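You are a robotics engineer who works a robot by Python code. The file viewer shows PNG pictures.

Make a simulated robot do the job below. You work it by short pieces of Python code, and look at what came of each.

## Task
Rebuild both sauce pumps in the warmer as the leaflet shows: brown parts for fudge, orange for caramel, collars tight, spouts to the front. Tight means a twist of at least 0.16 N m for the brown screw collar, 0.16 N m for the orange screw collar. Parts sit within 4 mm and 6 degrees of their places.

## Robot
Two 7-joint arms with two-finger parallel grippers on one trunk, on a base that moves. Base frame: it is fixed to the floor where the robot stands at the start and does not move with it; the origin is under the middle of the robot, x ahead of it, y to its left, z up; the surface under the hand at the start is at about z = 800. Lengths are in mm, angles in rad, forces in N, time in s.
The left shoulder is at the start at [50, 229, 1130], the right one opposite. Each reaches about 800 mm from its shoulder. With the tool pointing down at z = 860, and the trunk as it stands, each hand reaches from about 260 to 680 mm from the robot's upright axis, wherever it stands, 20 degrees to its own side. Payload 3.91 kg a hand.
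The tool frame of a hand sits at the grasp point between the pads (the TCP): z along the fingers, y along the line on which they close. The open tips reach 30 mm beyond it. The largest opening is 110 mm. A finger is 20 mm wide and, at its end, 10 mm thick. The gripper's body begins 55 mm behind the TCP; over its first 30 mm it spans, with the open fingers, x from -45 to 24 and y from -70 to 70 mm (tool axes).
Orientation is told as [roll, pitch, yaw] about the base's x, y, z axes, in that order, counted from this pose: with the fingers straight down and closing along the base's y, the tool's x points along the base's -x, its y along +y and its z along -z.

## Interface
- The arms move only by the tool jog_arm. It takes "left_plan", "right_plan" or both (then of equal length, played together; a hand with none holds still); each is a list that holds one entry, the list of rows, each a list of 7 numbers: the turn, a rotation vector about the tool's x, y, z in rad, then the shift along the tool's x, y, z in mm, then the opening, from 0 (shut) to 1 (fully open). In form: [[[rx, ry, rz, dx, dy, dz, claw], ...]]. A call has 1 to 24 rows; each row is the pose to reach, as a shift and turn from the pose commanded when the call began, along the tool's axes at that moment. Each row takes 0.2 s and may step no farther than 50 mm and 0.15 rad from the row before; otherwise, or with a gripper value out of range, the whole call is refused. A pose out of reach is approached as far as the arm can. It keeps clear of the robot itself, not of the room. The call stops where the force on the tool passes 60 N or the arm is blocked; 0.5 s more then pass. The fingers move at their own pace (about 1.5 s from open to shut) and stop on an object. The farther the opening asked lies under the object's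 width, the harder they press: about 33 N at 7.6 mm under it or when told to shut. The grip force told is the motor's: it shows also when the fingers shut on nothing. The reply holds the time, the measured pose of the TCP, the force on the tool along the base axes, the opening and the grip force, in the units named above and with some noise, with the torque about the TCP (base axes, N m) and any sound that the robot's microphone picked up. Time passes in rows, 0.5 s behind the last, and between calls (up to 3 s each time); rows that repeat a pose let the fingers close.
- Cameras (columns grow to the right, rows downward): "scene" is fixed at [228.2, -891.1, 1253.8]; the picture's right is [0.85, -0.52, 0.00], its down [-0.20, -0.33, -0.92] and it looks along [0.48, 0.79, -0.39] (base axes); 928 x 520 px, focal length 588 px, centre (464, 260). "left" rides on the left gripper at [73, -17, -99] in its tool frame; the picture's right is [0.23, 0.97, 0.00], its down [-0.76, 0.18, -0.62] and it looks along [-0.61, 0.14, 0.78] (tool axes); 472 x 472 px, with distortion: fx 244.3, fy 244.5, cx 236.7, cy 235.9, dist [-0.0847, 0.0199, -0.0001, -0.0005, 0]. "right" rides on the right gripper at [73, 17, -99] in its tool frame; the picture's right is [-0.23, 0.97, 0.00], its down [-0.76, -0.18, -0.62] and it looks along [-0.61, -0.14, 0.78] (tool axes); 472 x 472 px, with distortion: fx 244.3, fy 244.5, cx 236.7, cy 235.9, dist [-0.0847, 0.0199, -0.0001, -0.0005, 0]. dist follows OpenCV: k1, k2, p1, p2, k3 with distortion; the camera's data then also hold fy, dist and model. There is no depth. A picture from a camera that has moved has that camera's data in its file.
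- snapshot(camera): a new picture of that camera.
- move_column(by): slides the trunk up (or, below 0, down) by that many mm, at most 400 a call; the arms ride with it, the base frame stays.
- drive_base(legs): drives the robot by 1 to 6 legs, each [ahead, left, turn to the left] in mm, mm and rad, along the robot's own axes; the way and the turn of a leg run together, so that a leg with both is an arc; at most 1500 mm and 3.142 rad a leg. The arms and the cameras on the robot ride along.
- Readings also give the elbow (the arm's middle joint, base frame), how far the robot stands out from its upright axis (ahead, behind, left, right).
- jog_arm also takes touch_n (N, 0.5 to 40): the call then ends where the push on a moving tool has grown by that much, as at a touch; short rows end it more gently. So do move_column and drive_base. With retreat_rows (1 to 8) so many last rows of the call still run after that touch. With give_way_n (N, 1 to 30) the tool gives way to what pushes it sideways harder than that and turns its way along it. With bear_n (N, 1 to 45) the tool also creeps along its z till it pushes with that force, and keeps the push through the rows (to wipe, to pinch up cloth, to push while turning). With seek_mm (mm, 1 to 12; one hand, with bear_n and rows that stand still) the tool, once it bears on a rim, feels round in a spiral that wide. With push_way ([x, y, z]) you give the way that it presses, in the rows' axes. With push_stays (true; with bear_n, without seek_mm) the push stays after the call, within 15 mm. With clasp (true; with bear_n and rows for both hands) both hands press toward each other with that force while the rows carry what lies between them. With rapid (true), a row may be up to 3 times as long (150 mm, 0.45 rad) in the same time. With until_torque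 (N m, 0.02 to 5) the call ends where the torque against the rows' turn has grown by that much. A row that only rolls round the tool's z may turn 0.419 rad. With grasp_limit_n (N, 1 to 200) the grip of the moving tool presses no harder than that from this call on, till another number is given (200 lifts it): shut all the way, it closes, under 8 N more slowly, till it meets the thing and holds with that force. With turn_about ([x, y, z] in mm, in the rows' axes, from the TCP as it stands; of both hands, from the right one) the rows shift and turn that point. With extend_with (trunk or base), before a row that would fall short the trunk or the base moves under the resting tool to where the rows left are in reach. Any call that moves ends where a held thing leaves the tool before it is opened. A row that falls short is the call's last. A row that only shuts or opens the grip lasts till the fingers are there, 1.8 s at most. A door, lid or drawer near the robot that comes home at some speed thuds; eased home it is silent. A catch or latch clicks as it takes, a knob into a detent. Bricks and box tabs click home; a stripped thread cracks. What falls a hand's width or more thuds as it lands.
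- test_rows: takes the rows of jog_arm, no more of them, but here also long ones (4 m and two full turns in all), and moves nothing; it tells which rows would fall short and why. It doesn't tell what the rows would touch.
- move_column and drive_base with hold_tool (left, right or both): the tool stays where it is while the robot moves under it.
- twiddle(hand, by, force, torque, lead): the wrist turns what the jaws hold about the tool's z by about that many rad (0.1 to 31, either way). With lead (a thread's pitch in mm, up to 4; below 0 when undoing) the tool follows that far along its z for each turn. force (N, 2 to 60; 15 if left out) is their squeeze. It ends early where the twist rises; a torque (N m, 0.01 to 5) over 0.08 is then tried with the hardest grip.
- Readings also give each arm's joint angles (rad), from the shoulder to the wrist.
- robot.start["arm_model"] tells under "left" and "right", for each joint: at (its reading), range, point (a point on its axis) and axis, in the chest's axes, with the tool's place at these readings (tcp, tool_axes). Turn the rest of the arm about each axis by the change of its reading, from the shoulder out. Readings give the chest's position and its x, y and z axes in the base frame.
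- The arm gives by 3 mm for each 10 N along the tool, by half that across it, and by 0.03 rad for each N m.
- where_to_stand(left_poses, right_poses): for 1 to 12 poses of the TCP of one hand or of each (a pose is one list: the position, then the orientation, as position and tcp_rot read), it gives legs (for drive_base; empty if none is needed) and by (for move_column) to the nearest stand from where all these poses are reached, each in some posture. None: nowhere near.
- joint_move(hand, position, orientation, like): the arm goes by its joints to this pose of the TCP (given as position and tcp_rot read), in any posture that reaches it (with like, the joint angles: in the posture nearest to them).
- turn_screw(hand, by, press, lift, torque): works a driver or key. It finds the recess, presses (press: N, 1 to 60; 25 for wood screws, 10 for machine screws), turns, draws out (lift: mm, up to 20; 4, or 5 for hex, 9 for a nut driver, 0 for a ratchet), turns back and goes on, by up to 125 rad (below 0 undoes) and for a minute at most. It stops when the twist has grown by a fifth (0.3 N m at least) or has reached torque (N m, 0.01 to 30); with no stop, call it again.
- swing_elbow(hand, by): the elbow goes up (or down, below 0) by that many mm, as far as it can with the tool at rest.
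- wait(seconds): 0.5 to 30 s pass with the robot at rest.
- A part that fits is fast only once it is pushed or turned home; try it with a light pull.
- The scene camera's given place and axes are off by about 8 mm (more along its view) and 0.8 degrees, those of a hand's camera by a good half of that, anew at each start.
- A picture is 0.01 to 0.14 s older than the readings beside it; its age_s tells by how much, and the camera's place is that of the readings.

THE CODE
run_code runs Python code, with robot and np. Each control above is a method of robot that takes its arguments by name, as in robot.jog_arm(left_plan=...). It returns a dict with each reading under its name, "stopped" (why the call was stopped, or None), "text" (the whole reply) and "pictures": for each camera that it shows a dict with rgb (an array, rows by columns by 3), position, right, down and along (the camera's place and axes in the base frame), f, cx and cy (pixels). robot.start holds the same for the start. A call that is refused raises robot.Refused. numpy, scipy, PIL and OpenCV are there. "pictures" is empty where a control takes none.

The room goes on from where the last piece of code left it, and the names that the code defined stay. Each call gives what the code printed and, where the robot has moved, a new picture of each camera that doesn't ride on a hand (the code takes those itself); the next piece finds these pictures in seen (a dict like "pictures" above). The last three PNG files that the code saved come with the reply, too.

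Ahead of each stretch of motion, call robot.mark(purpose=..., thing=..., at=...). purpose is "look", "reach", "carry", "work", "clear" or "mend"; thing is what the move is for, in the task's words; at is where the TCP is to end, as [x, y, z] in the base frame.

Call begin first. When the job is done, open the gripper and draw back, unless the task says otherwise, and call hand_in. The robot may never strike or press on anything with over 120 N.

Request:
begin()

```text
The code runs in /workdir/runs/start0.
time: 0.0
left_position: [396.4, 127.5, 1067.4]
left_tcp_rot: [0.002, 0.0, 0.0]
left_wrist_force: [0.0, -0.6, -0.9]
left_moment: [0.02, -0.01, 0.02]
left_gripper_width: 110.1
left_gripper_force: 0.0
left_joint angles: [1.7, 0.646, -1.302, 1.918, -1.347, 1.857, -1.822]
left_elbow: [308.6, 397.4, 1167.9]
right_position: [374.7, -300.4, 1035.4]
right_tcp_rot: [0.001, 0.0, 0.0]
right_wrist_force: [-0.7, 0.4, 0.0]
right_moment: [0.03, -0.02, 0.02]
right_gripper_width: 110.2
right_gripper_force: 0.1
right_joint angles: [-0.374, 2.236, 0.422, 2.068, -1.031, 1.262, -2.464]
right_elbow: [137.1, -466.5, 1308.2]
trunk travel left (down, up): [-350.0, 153.0]
robot x, y, heading: [2.7, -0.4, -0.005]
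stands out: [442.0, 295.0, 465.0, 543.0]
chest position: [-0.2, 0.5, 1131.0]
chest axes: [[1.0, 0.0, 0.0], [0.0, 1.0, 0.0], [0.0, 0.0, 1.0]]
at 0 s; pictures: scene
```

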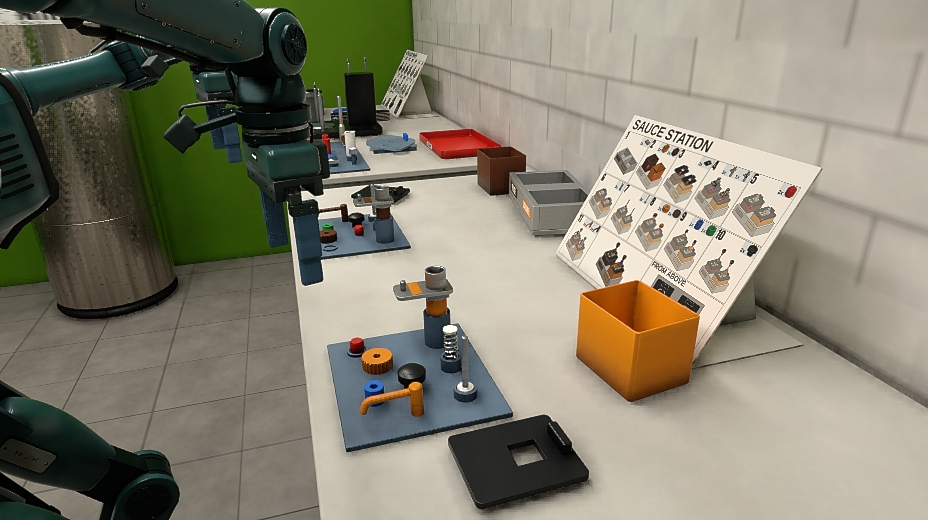

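```python
from PIL import Image
import cv2, json
print(robot.start.keys())
print(robot.start['arm_model'])
def snap(c):
    r=robot.snapshot(camera=c)
    return r['pictures'][c]
P={}
for c in ['scene','left','right']:
    P[c]=snap(c)
    print({k:v for k,v in P[c].items() if k!='rgb'})
    Image.fromarray(P[c]['rgb']).resize((P[c]['rgb'].shape[1]*2,P[c]['rgb'].shape[0]*2),Image.LANCZOS).save(f'{c}0.png')
```

```text
dict_keys(['stopped', 'text', 'time', 'left_position', 'left_tcp_rot', 'left_wrist_force', 'left_moment', 'left_gripper_width', 'left_gripper_force', 'left_joint angles', 'left_elbow', 'right_position', 'right_tcp_rot', 'right_wrist_force', 'right_moment', 'right_gripper_width', 'right_gripper_force', 'right_joint angles', 'right_elbow', 'trunk travel left (down, up)', 'robot x, y, heading', 'stands out', 'chest position', 'chest axes', 'pictures', 'arm_model'])
{'left': {'at': [1.70047, 0.64542, -1.30219, 1.91829, -1.34792, 1.85703, -1.82195], 'range': [[-1.15192, 2.96706], [-0.40143, 2.56563], [-2.56563, 2.56563], [0.03491, 2.51327], [-2.86234, 2.86234], [-2.00713, 2.00713], [-3.00197, 3.00197]], 'point': [[50.0, 164.6, 0.0], [50.0, 229.0, 0.0], [123.7, 284.9, 9.6], [306.4, 400.1, 38.8], [347.9, 317.0, 70.2], [396.6, 127.4, 127.9], [396.6, 127.4, 72.9]], 'axis': [[0.0, -1.0, 0.0], [-0.1293, 0.0, 0.9916], [-0.7921, -0.6016, -0.1033], [0.283, -0.212, -0.9354], [-0.2387, 0.929, -0.2828], [0.9685, 0.2489, 0.0002], [-0.0003, 0.0004, 1.0]], 'slides': [False, False, False, False, False, False, False], 'tcp': [396.6, 127.4, -62.1], 'tool_axes': [[-1.0, -0.0004, -0.0003], [-0.0004, 1.0, -0.0004], [0.0003, -0.0004, -1.0]]}, 'right': {'at': [-0.3742, 2.23524, 0.42167, 2.06787, -1.03236, 1.26257, -2.4644], 'range': [[-1.15192, 2.96706], [-0.40143, 2.56563], [-2.56563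, 2.56563], [0.03491, 2.51327], [-2.86234, 2.86234], [-2.00713, 2.00713], [-3.00197, 3.00197]], 'point': [[50.0, -164.6, 0.0], [50.0, -229.0, 0.0], [71.0, -302.2, 53.4], [139.2, -468.0, 177.3], [223.7, -422.1, 157.9], [375.2, -300.2, 96.0], [375.2, -300.2, 41.0]], 'axis': [[0.0, -1.0, 0.0], [-0.9308, 0.0, 0.3656], [0.2254, -0.7872, 0.574], [-0.1184, 0.5626, 0.8182], [0.7425, 0.5973, -0.3033], [-0.6268, 0.7792, 0.0002], [-0.0001, 0.0002, -1.0]], 'slides': [False, False, False, False, False, False, False], 'tcp': [375.1, -300.2, -94.0], 'tool_axes': [[-1.0, -0.0002, 0.0001], [-0.0002, 1.0, 0.0002], [-0.0001, 0.0002, -1.0]]}}
{'position': array([ 228.2, -891.1, 1253.8]), 'right': array([ 0.8536, -0.521 ,  0.    ]), 'down': array([-0.2017, -0.3305, -0.922 ]), 'along': array([ 0.4804,  0.787 , -0.3872]), 'f': 587.8, 'cx': 464.0, 'cy': 260.0, 'age_s': 0.029}
{'position': array([ 324.2,  109.3, 1166.4]), 'right': array([-2.270e-01,  9.739e-01, -2.000e-04]), 'down': array([0.762 , 0.1777, 0.6227]), 'along': array([ 0.6065,  0.1412, -0.7824]), 'f': 244.3, 'cx': 236.7, 'cy': 235.9, 'fy': 244.5, 'dist': array([-0.0847,  0.0199, -0.0001, -0.0005,  0.    ]), 'model': 'radial', 'age_s': 0.051}
{'position': array([ 302. , -283. , 1135.4]), 'right': array([0.2258, 0.9742, 0.001 ]), 'down': array([ 0.7621, -0.1772,  0.6227]), 'along': array([ 0.6069, -0.1398, -0.7824]), 'f': 244.3, 'cx': 236.7, 'cy': 235.9, 'fy': 244.5, 'dist': array([-0.0847,  0.0199, -0.0001, -0.0005,  0.    ]), 'model': 'radial', 'age_s': 0.037}
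at 0 s; pictures: scene0.png, left0.png, right0.png
```

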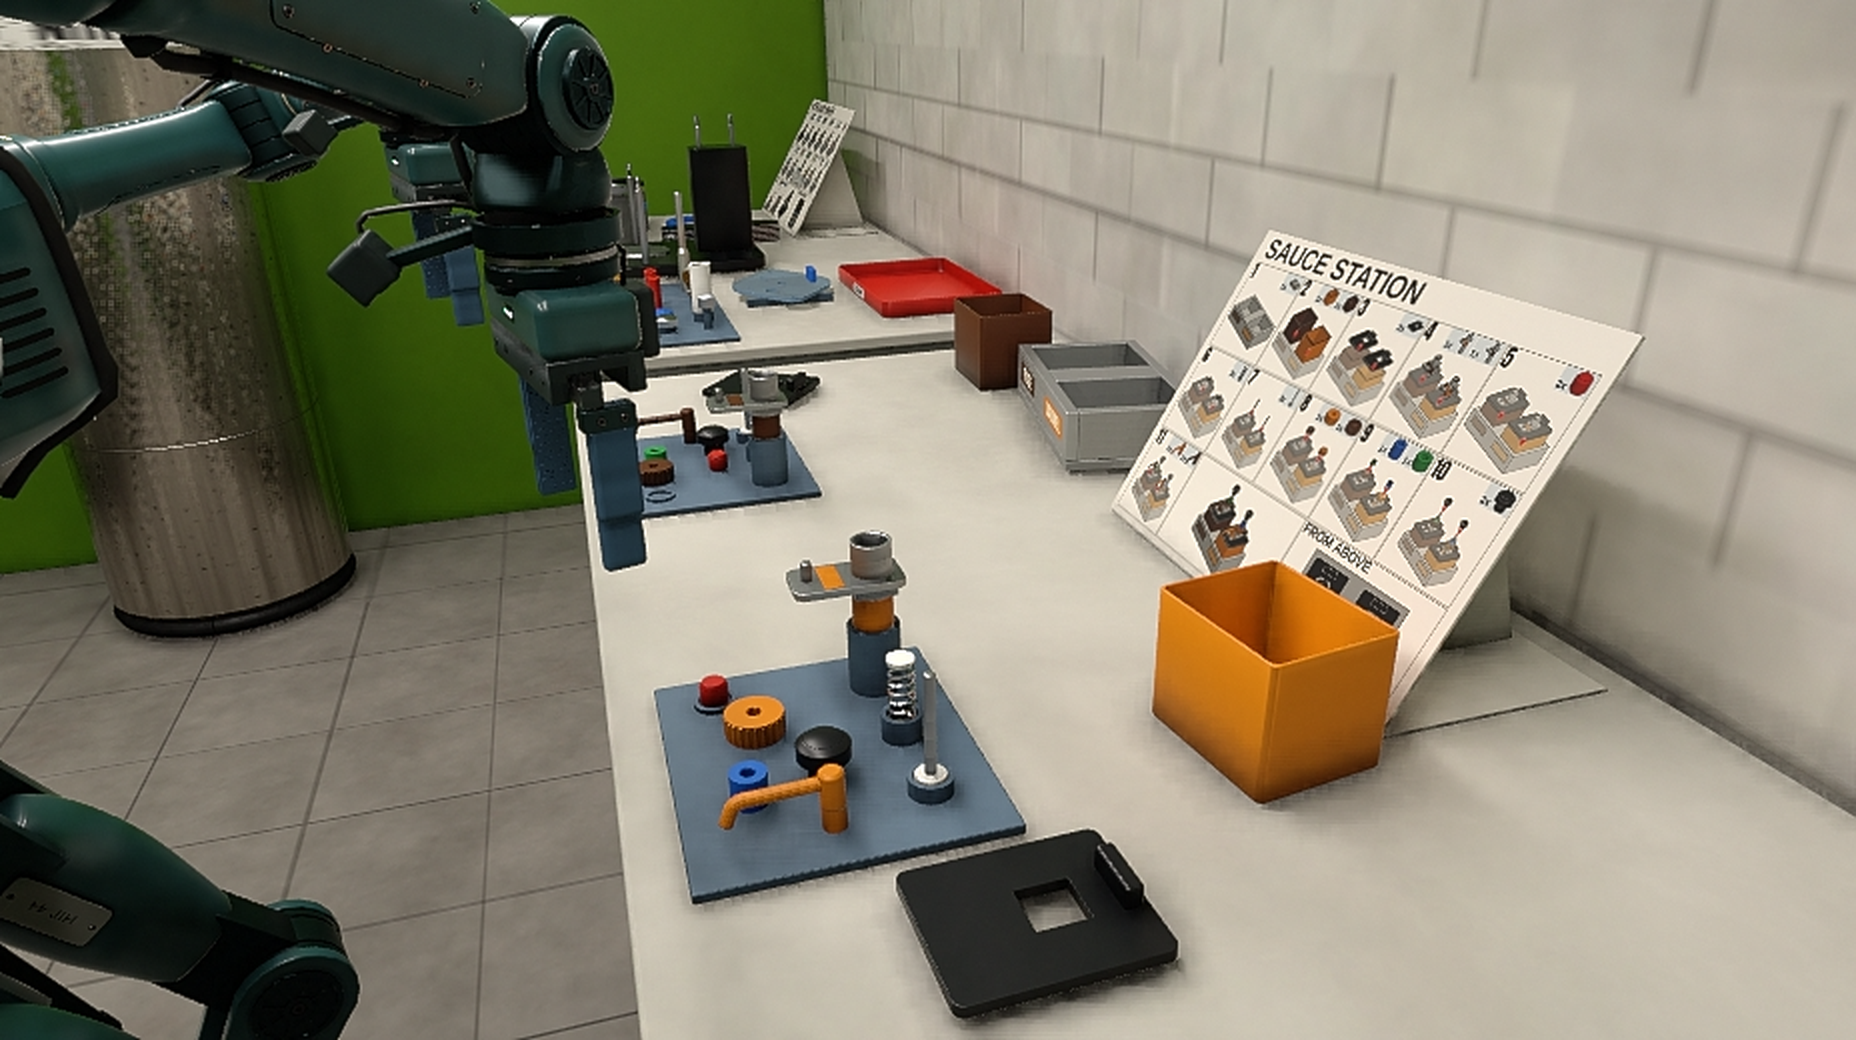

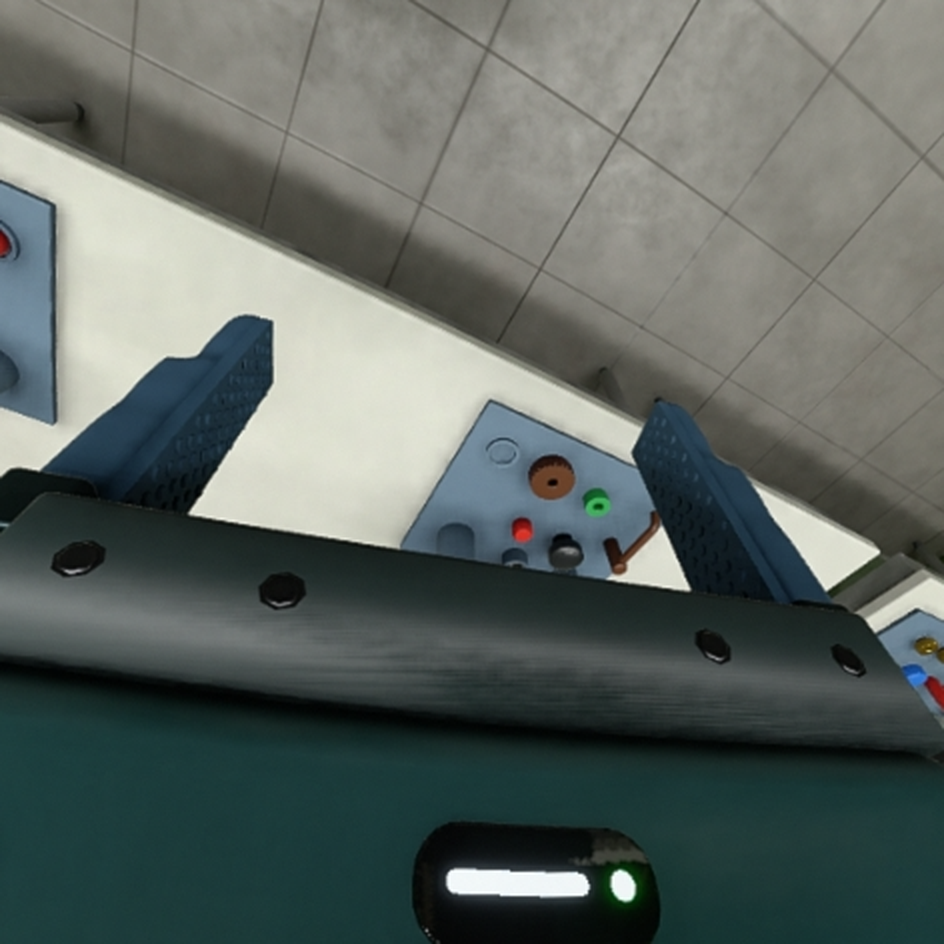

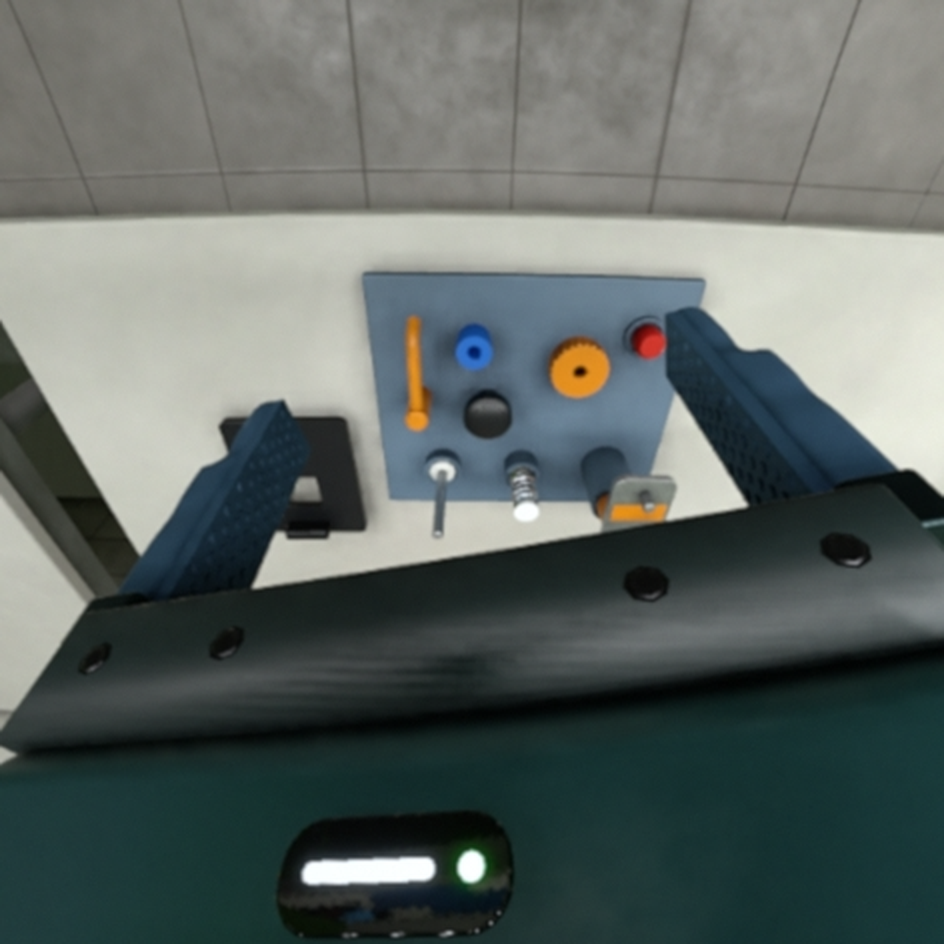

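```python
def avg(c,n=8):
    ps=[snap(c) for _ in range(n)]
    p=dict(ps[0]); p['rgb']=np.mean([q['rgb'].astype(float) for q in ps],0).round().astype(np.uint8)
    return p
S0=avg('scene',12)
def crop(p,x0,y0,x1,y1,s,name):
    im=Image.fromarray(p['rgb']).crop((x0,y0,x1,y1)).resize((int((x1-x0)*s),int((y1-y0)*s)),Image.BICUBIC); im.save(name)
crop(S0,545,105,835,375,5,'leaf.png')
src=np.float32([[635,115],[822,167],[693,362],[556,255]])
W,H=1500,1500
M=cv2.getPerspectiveTransform(src,np.float32([[0,0],[W,0],[W,H],[0,H]]))
Image.fromarray(cv2.warpPerspective(S0['rgb'],M,(W,H),flags=cv2.INTER_CUBIC)).save('leafr.png')
crop(S0,310,250,600,520,5,'tray.png')
```

```text
at 0 s; pictures: leaf.png, leafr.png, tray.png
```

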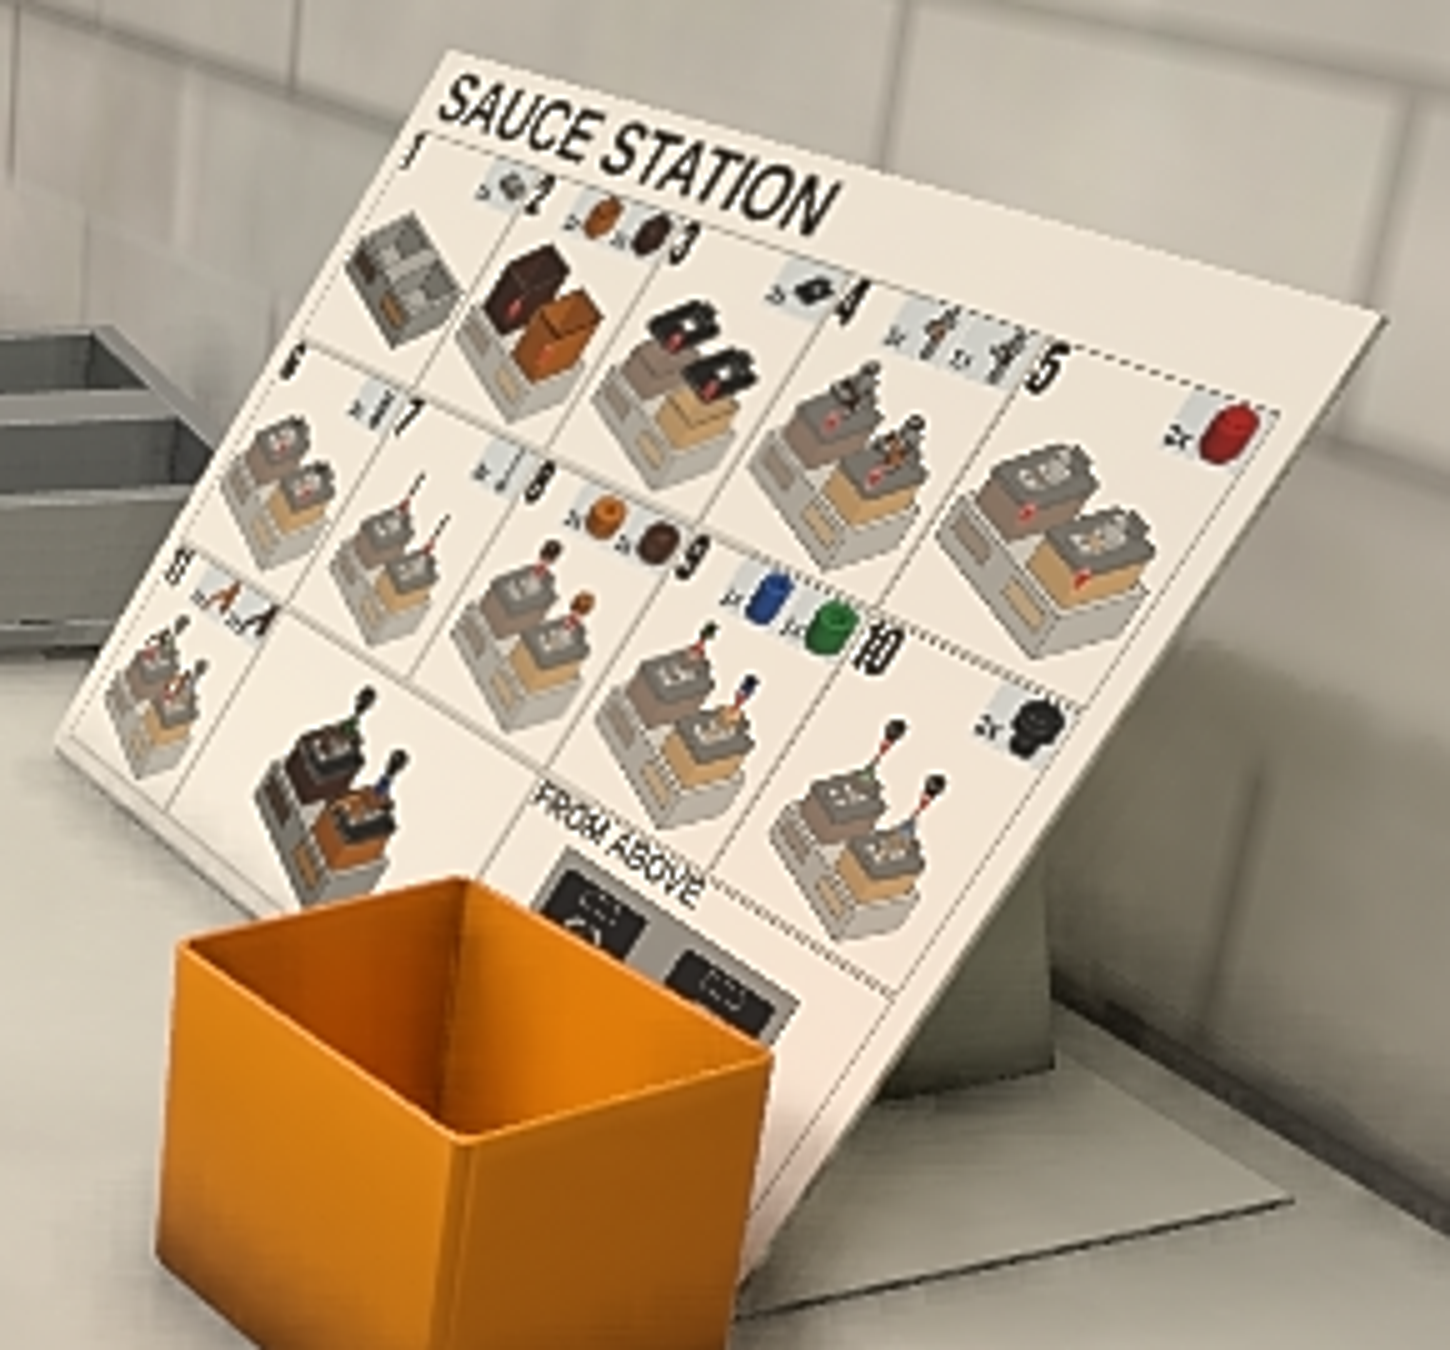

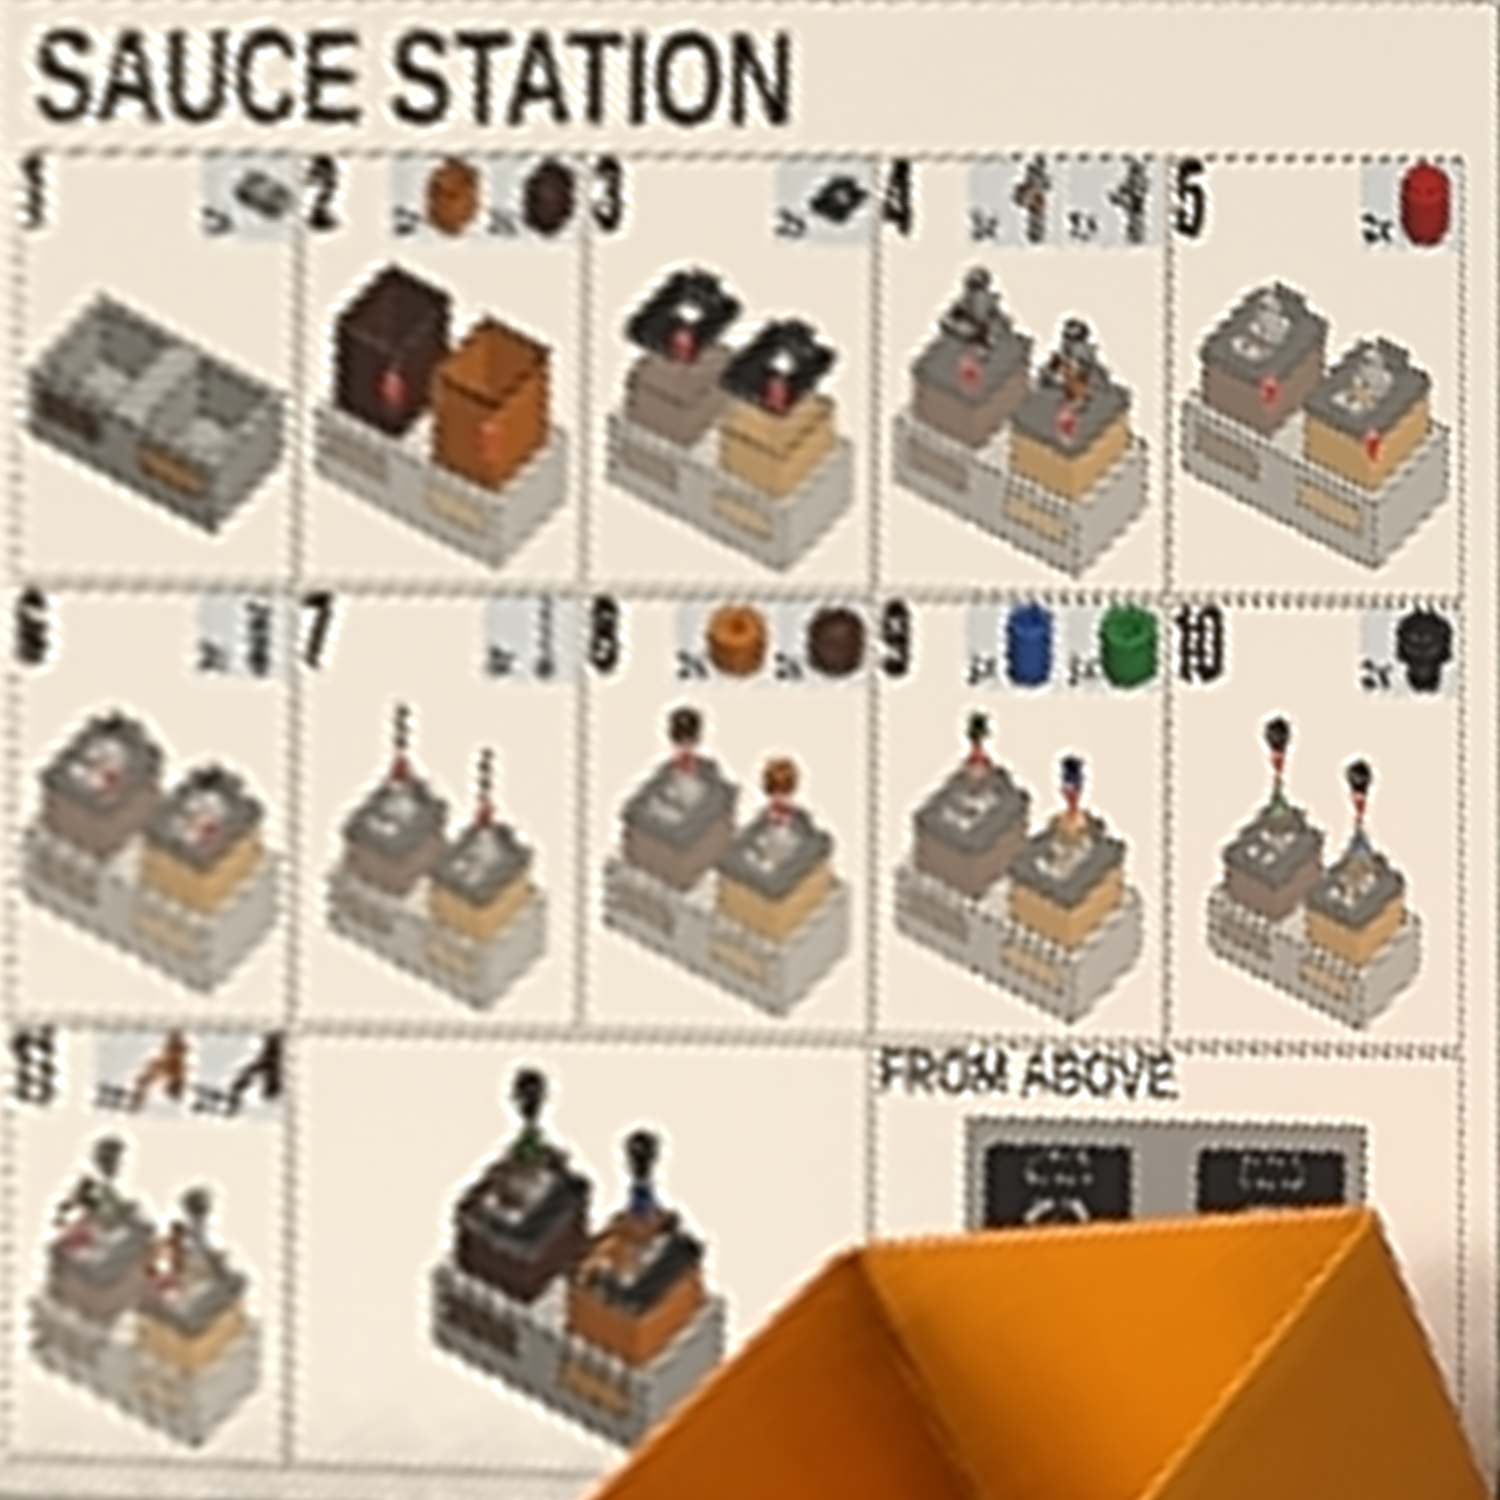

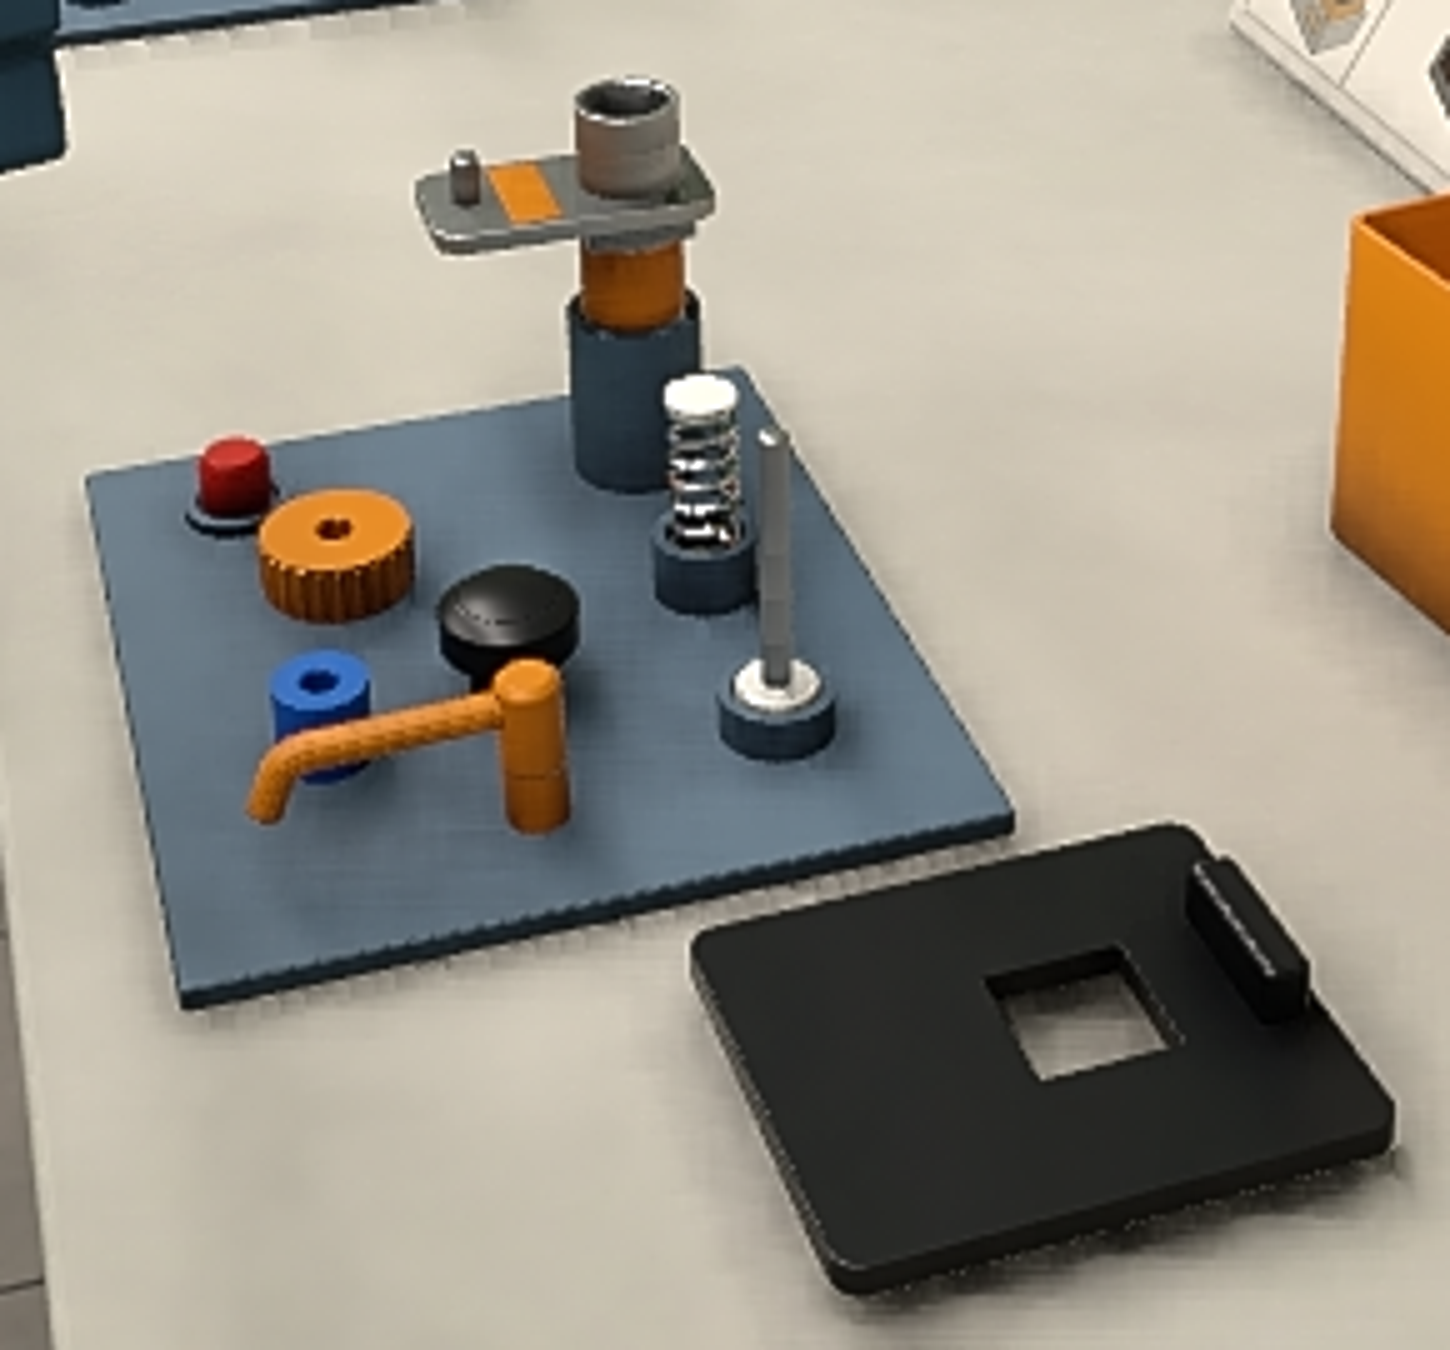

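```python
np.set_printoptions(precision=1,suppress=True,linewidth=150)
def Kd(p):
    K=np.array([[p['f'],0,p['cx']],[0,p.get('fy',p['f']),p['cy']],[0,0,1.]])
    return K,np.array(p.get('dist',np.zeros(5)),float)
def Rc(p): return np.array([p['right'],p['down'],p['along']],float).T
def ray(p,u,v):
    K,d=Kd(p)
    x=cv2.undistortPointsIter(np.array([[[u,v]]],float),K,d,None,None,(3,50,1e-9))[0,0]
    r=Rc(p)@np.array([x[0],x[1],1.]); return np.array(p['position'],float),r/np.linalg.norm(r)
def onz(p,u,v,z):
    o,r=ray(p,u,v); return o+r*(z-o[2])/r[2]
def proj(p,X):
    K,d=Kd(p); X=np.atleast_2d(np.array(X,float))
    Y=(X-p['position'])@Rc(p)
    return cv2.projectPoints(Y,np.zeros(3),np.zeros(3),K,d)[0][:,0]
def tri(obs):
    A=np.zeros((3,3));b=np.zeros(3)
    for p,u,v in obs:
        o,r=ray(p,u,v);Q=np.eye(3)-np.outer(r,r);A+=Q;b+=Q@o
    X=np.linalg.solve(A,b)
    return X,[ (proj(p,X)[0]-[u,v]) for p,u,v in obs]
L0=avg('left',6);R0=avg('right',6)
crop(S0,300,130,620,280,5,'a.png')
crop(R0,90,120,370,290,5,'b.png')
crop(L0,180,180,370,310,7,'c.png')
for n,(u,v) in dict(t1=(327.5,345),t2=(346.5,448.5),t3=(512.5,413.5),t4=(457.5,323.5),jarfront=(631,400),jarl=(576.5,356),jarr=(689,382),edge1=(320,519),edge2=(297,290),wfr=(534,236),lid1=(480,508),lid2=(589,480),bj=(491,195),leaf1=(556,258),leaf2=(693,364),bt=(410,247),wall=(928,405),wall2=(760,307)).items():
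    print(n,onz(S0,u,v,800))
for n,(u,v) in dict(t1=(352.5,140),t2=(181.5,136),t3=(194.5,249)).items():
    print(n,onz(R0,u,v,805))
for n,(u,v) in dict(t1=(245.5,200),ot1=(27,102),ot4=(27.5,211)).items():
    print(n,onz(L0,u,v,805))
```

```text
t1 [ 448.8 -141.2  800. ]
t2 [ 391.1 -369.3  800. ]
t3 [ 588.2 -415.8  800. ]
t4 [ 646.9 -185.4  800. ]
jarfront [ 732.9 -472.1  800. ]
jarl [ 743.6 -356.7  800. ]
jarr [ 828.5 -484.   800. ]
edge1 [ 332.5 -451.3  800. ]
edge2 [466.   68.4 800. ]
wfr [994.5  67.6 800. ]
lid1 [ 472.9 -520.8  800. ]
lid2 [ 591.6 -548.7  800. ]
bj [1090.3  381.   800. ]
leaf1 [954.5 -56.2 800. ]
leaf2 [ 869.1 -457.7  800. ]
bt [731.  150.8 800. ]
wall [1043.6 -673.9  800. ]
wall2 [1108.5 -400.6  800. ]
t1 [ 432.6 -152.4  805. ]
t2 [ 377.5 -375.   805. ]
t3 [ 570.5 -423.3  805. ]
t1 [525.2 171.4 805. ]
ot1 [ 439.5 -162.3  805. ]
ot4 [ 634.9 -214.4  805. ]
at 0 s; pictures: a.png, b.png, c.png
```

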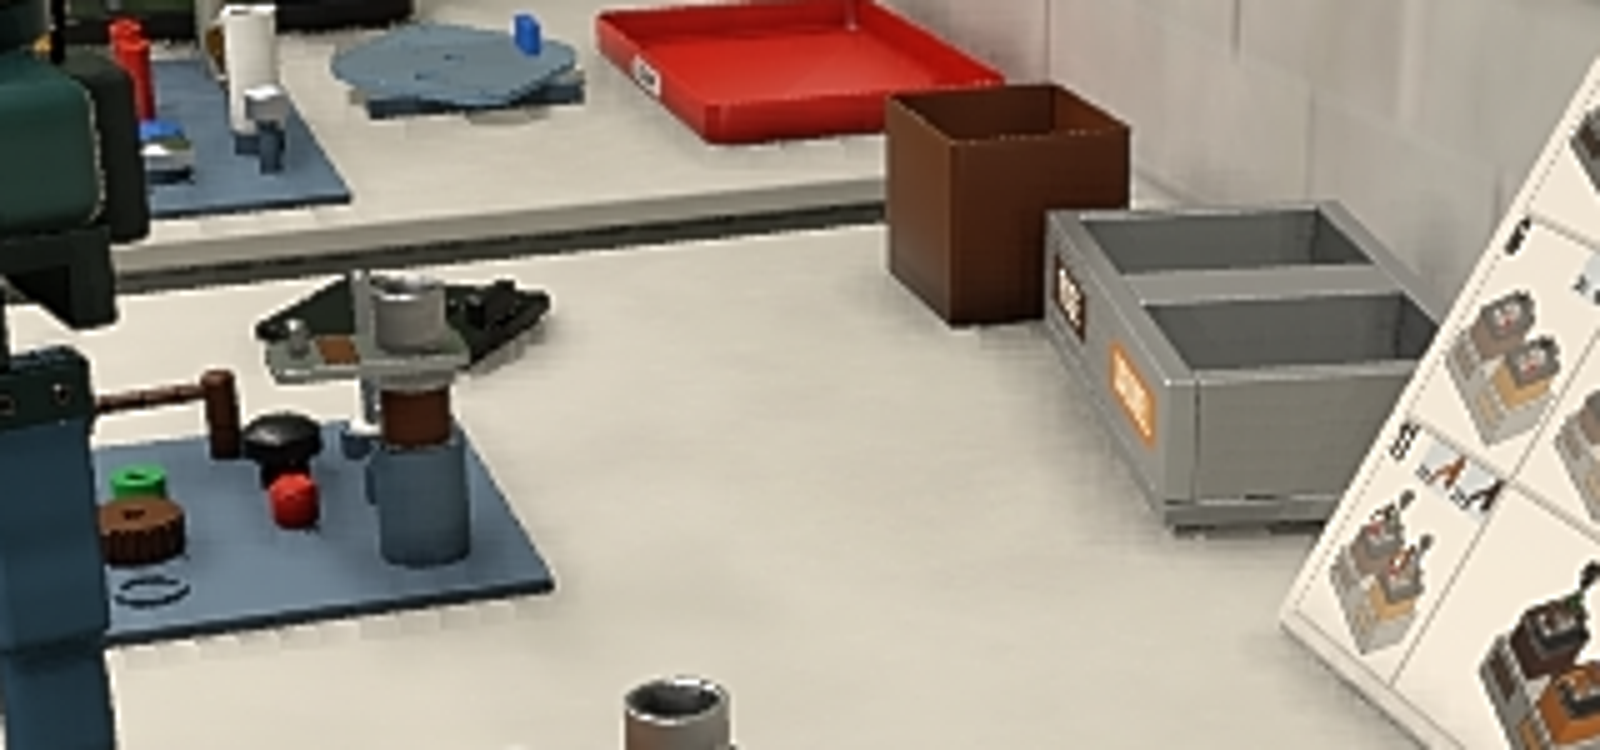

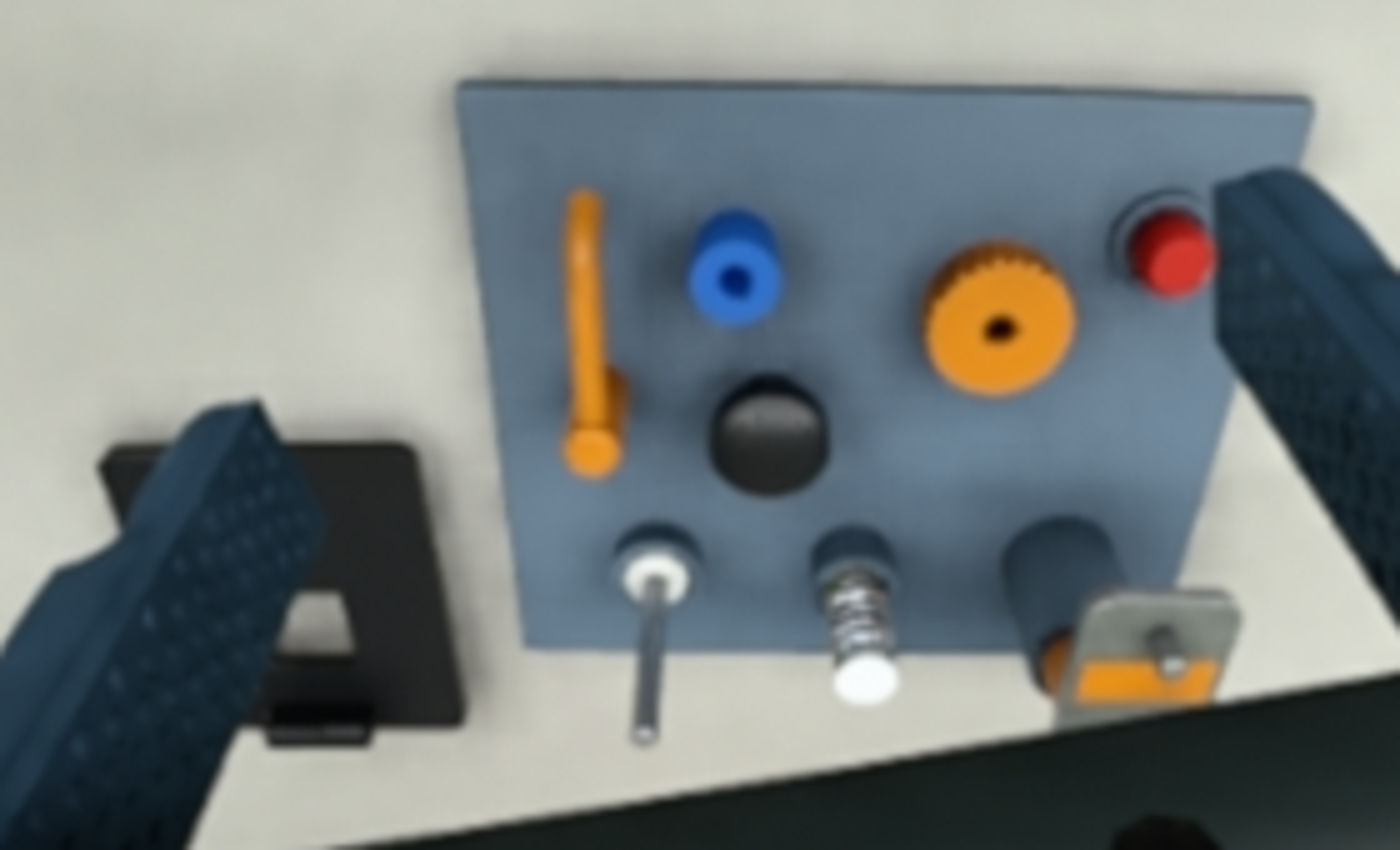

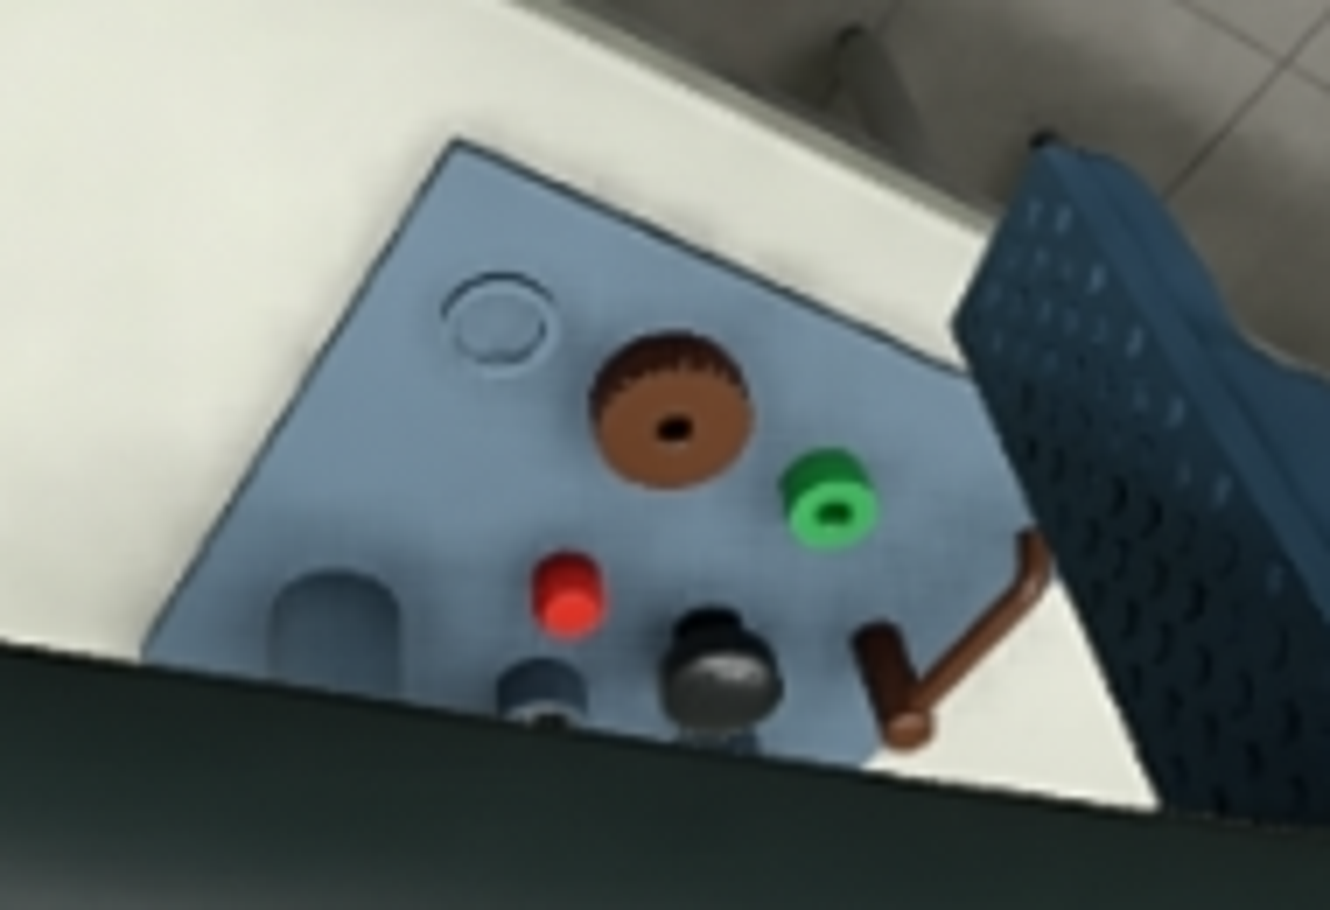

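```python
def ony(p,u,v,y):
    o,r=ray(p,u,v); return o+r*(y-o[1])/r[1]
for n,(u,v) in dict(knee=(146,488),kneefront=(180,490),kneetop=(140,450),thigh=(0,382),thigh2=(70,410),chest1=(57,185),chest2=(5,245),chest3=(20,90)).items():
    print(n,ony(S0,u,v,-60),ony(S0,u,v,0))
for name,lp,rp in [('w',[[1070,200,1000,0,0,-0.25]],None),('w2',None,[[1060,110,1000,0,0,-0.25]]),('both',[[1090,230,1000,0,0,-0.25],[650,300,850,0,0,-0.25]],[[1060,110,1000,0,0,-0.25],[500,-300,850,0,0,-0.25]])]:
    kw={}
    if lp: kw['left_poses']=lp
    if rp: kw['right_poses']=rp
    try:
        r=robot.where_to_stand(**kw); print(name,r['text'])
    except Exception as e: print(name,e)
crop(S0,0,0,330,520,3,'a.png')
```

```text
knee [175.5 -60.  595.7] [171.7   0.  548.2]
kneefront [218.2 -60.  570.2] [217.5   0.  520.9]
kneetop [180.7 -60.  665.1] [177.3   0.  622.6]
thigh [ 55.1 -60.  828.2] [ 42.6   0.  797.4]
thigh2 [115. -60. 762.] [106.9   0.  726.5]
chest1 [ 168.9  -60.  1065.5] [ 164.6    0.  1051.9]
chest2 [ 103.1  -60.  1002.4] [ 94.    0.  984.3]
chest3 [ 159.1  -60.  1175.3] [ 154.2    0.  1169.6]
w legs: [[300.0, 300.0, 0.0], [0.0, 0.0, -1.571]]
by: 0.0
w2 legs: [[300.0, 300.0, 0.0], [0.0, 0.0, 1.047]]
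by: 0.0
both legs: None
by: None
at 0 s; pictures: scene, a.png
```

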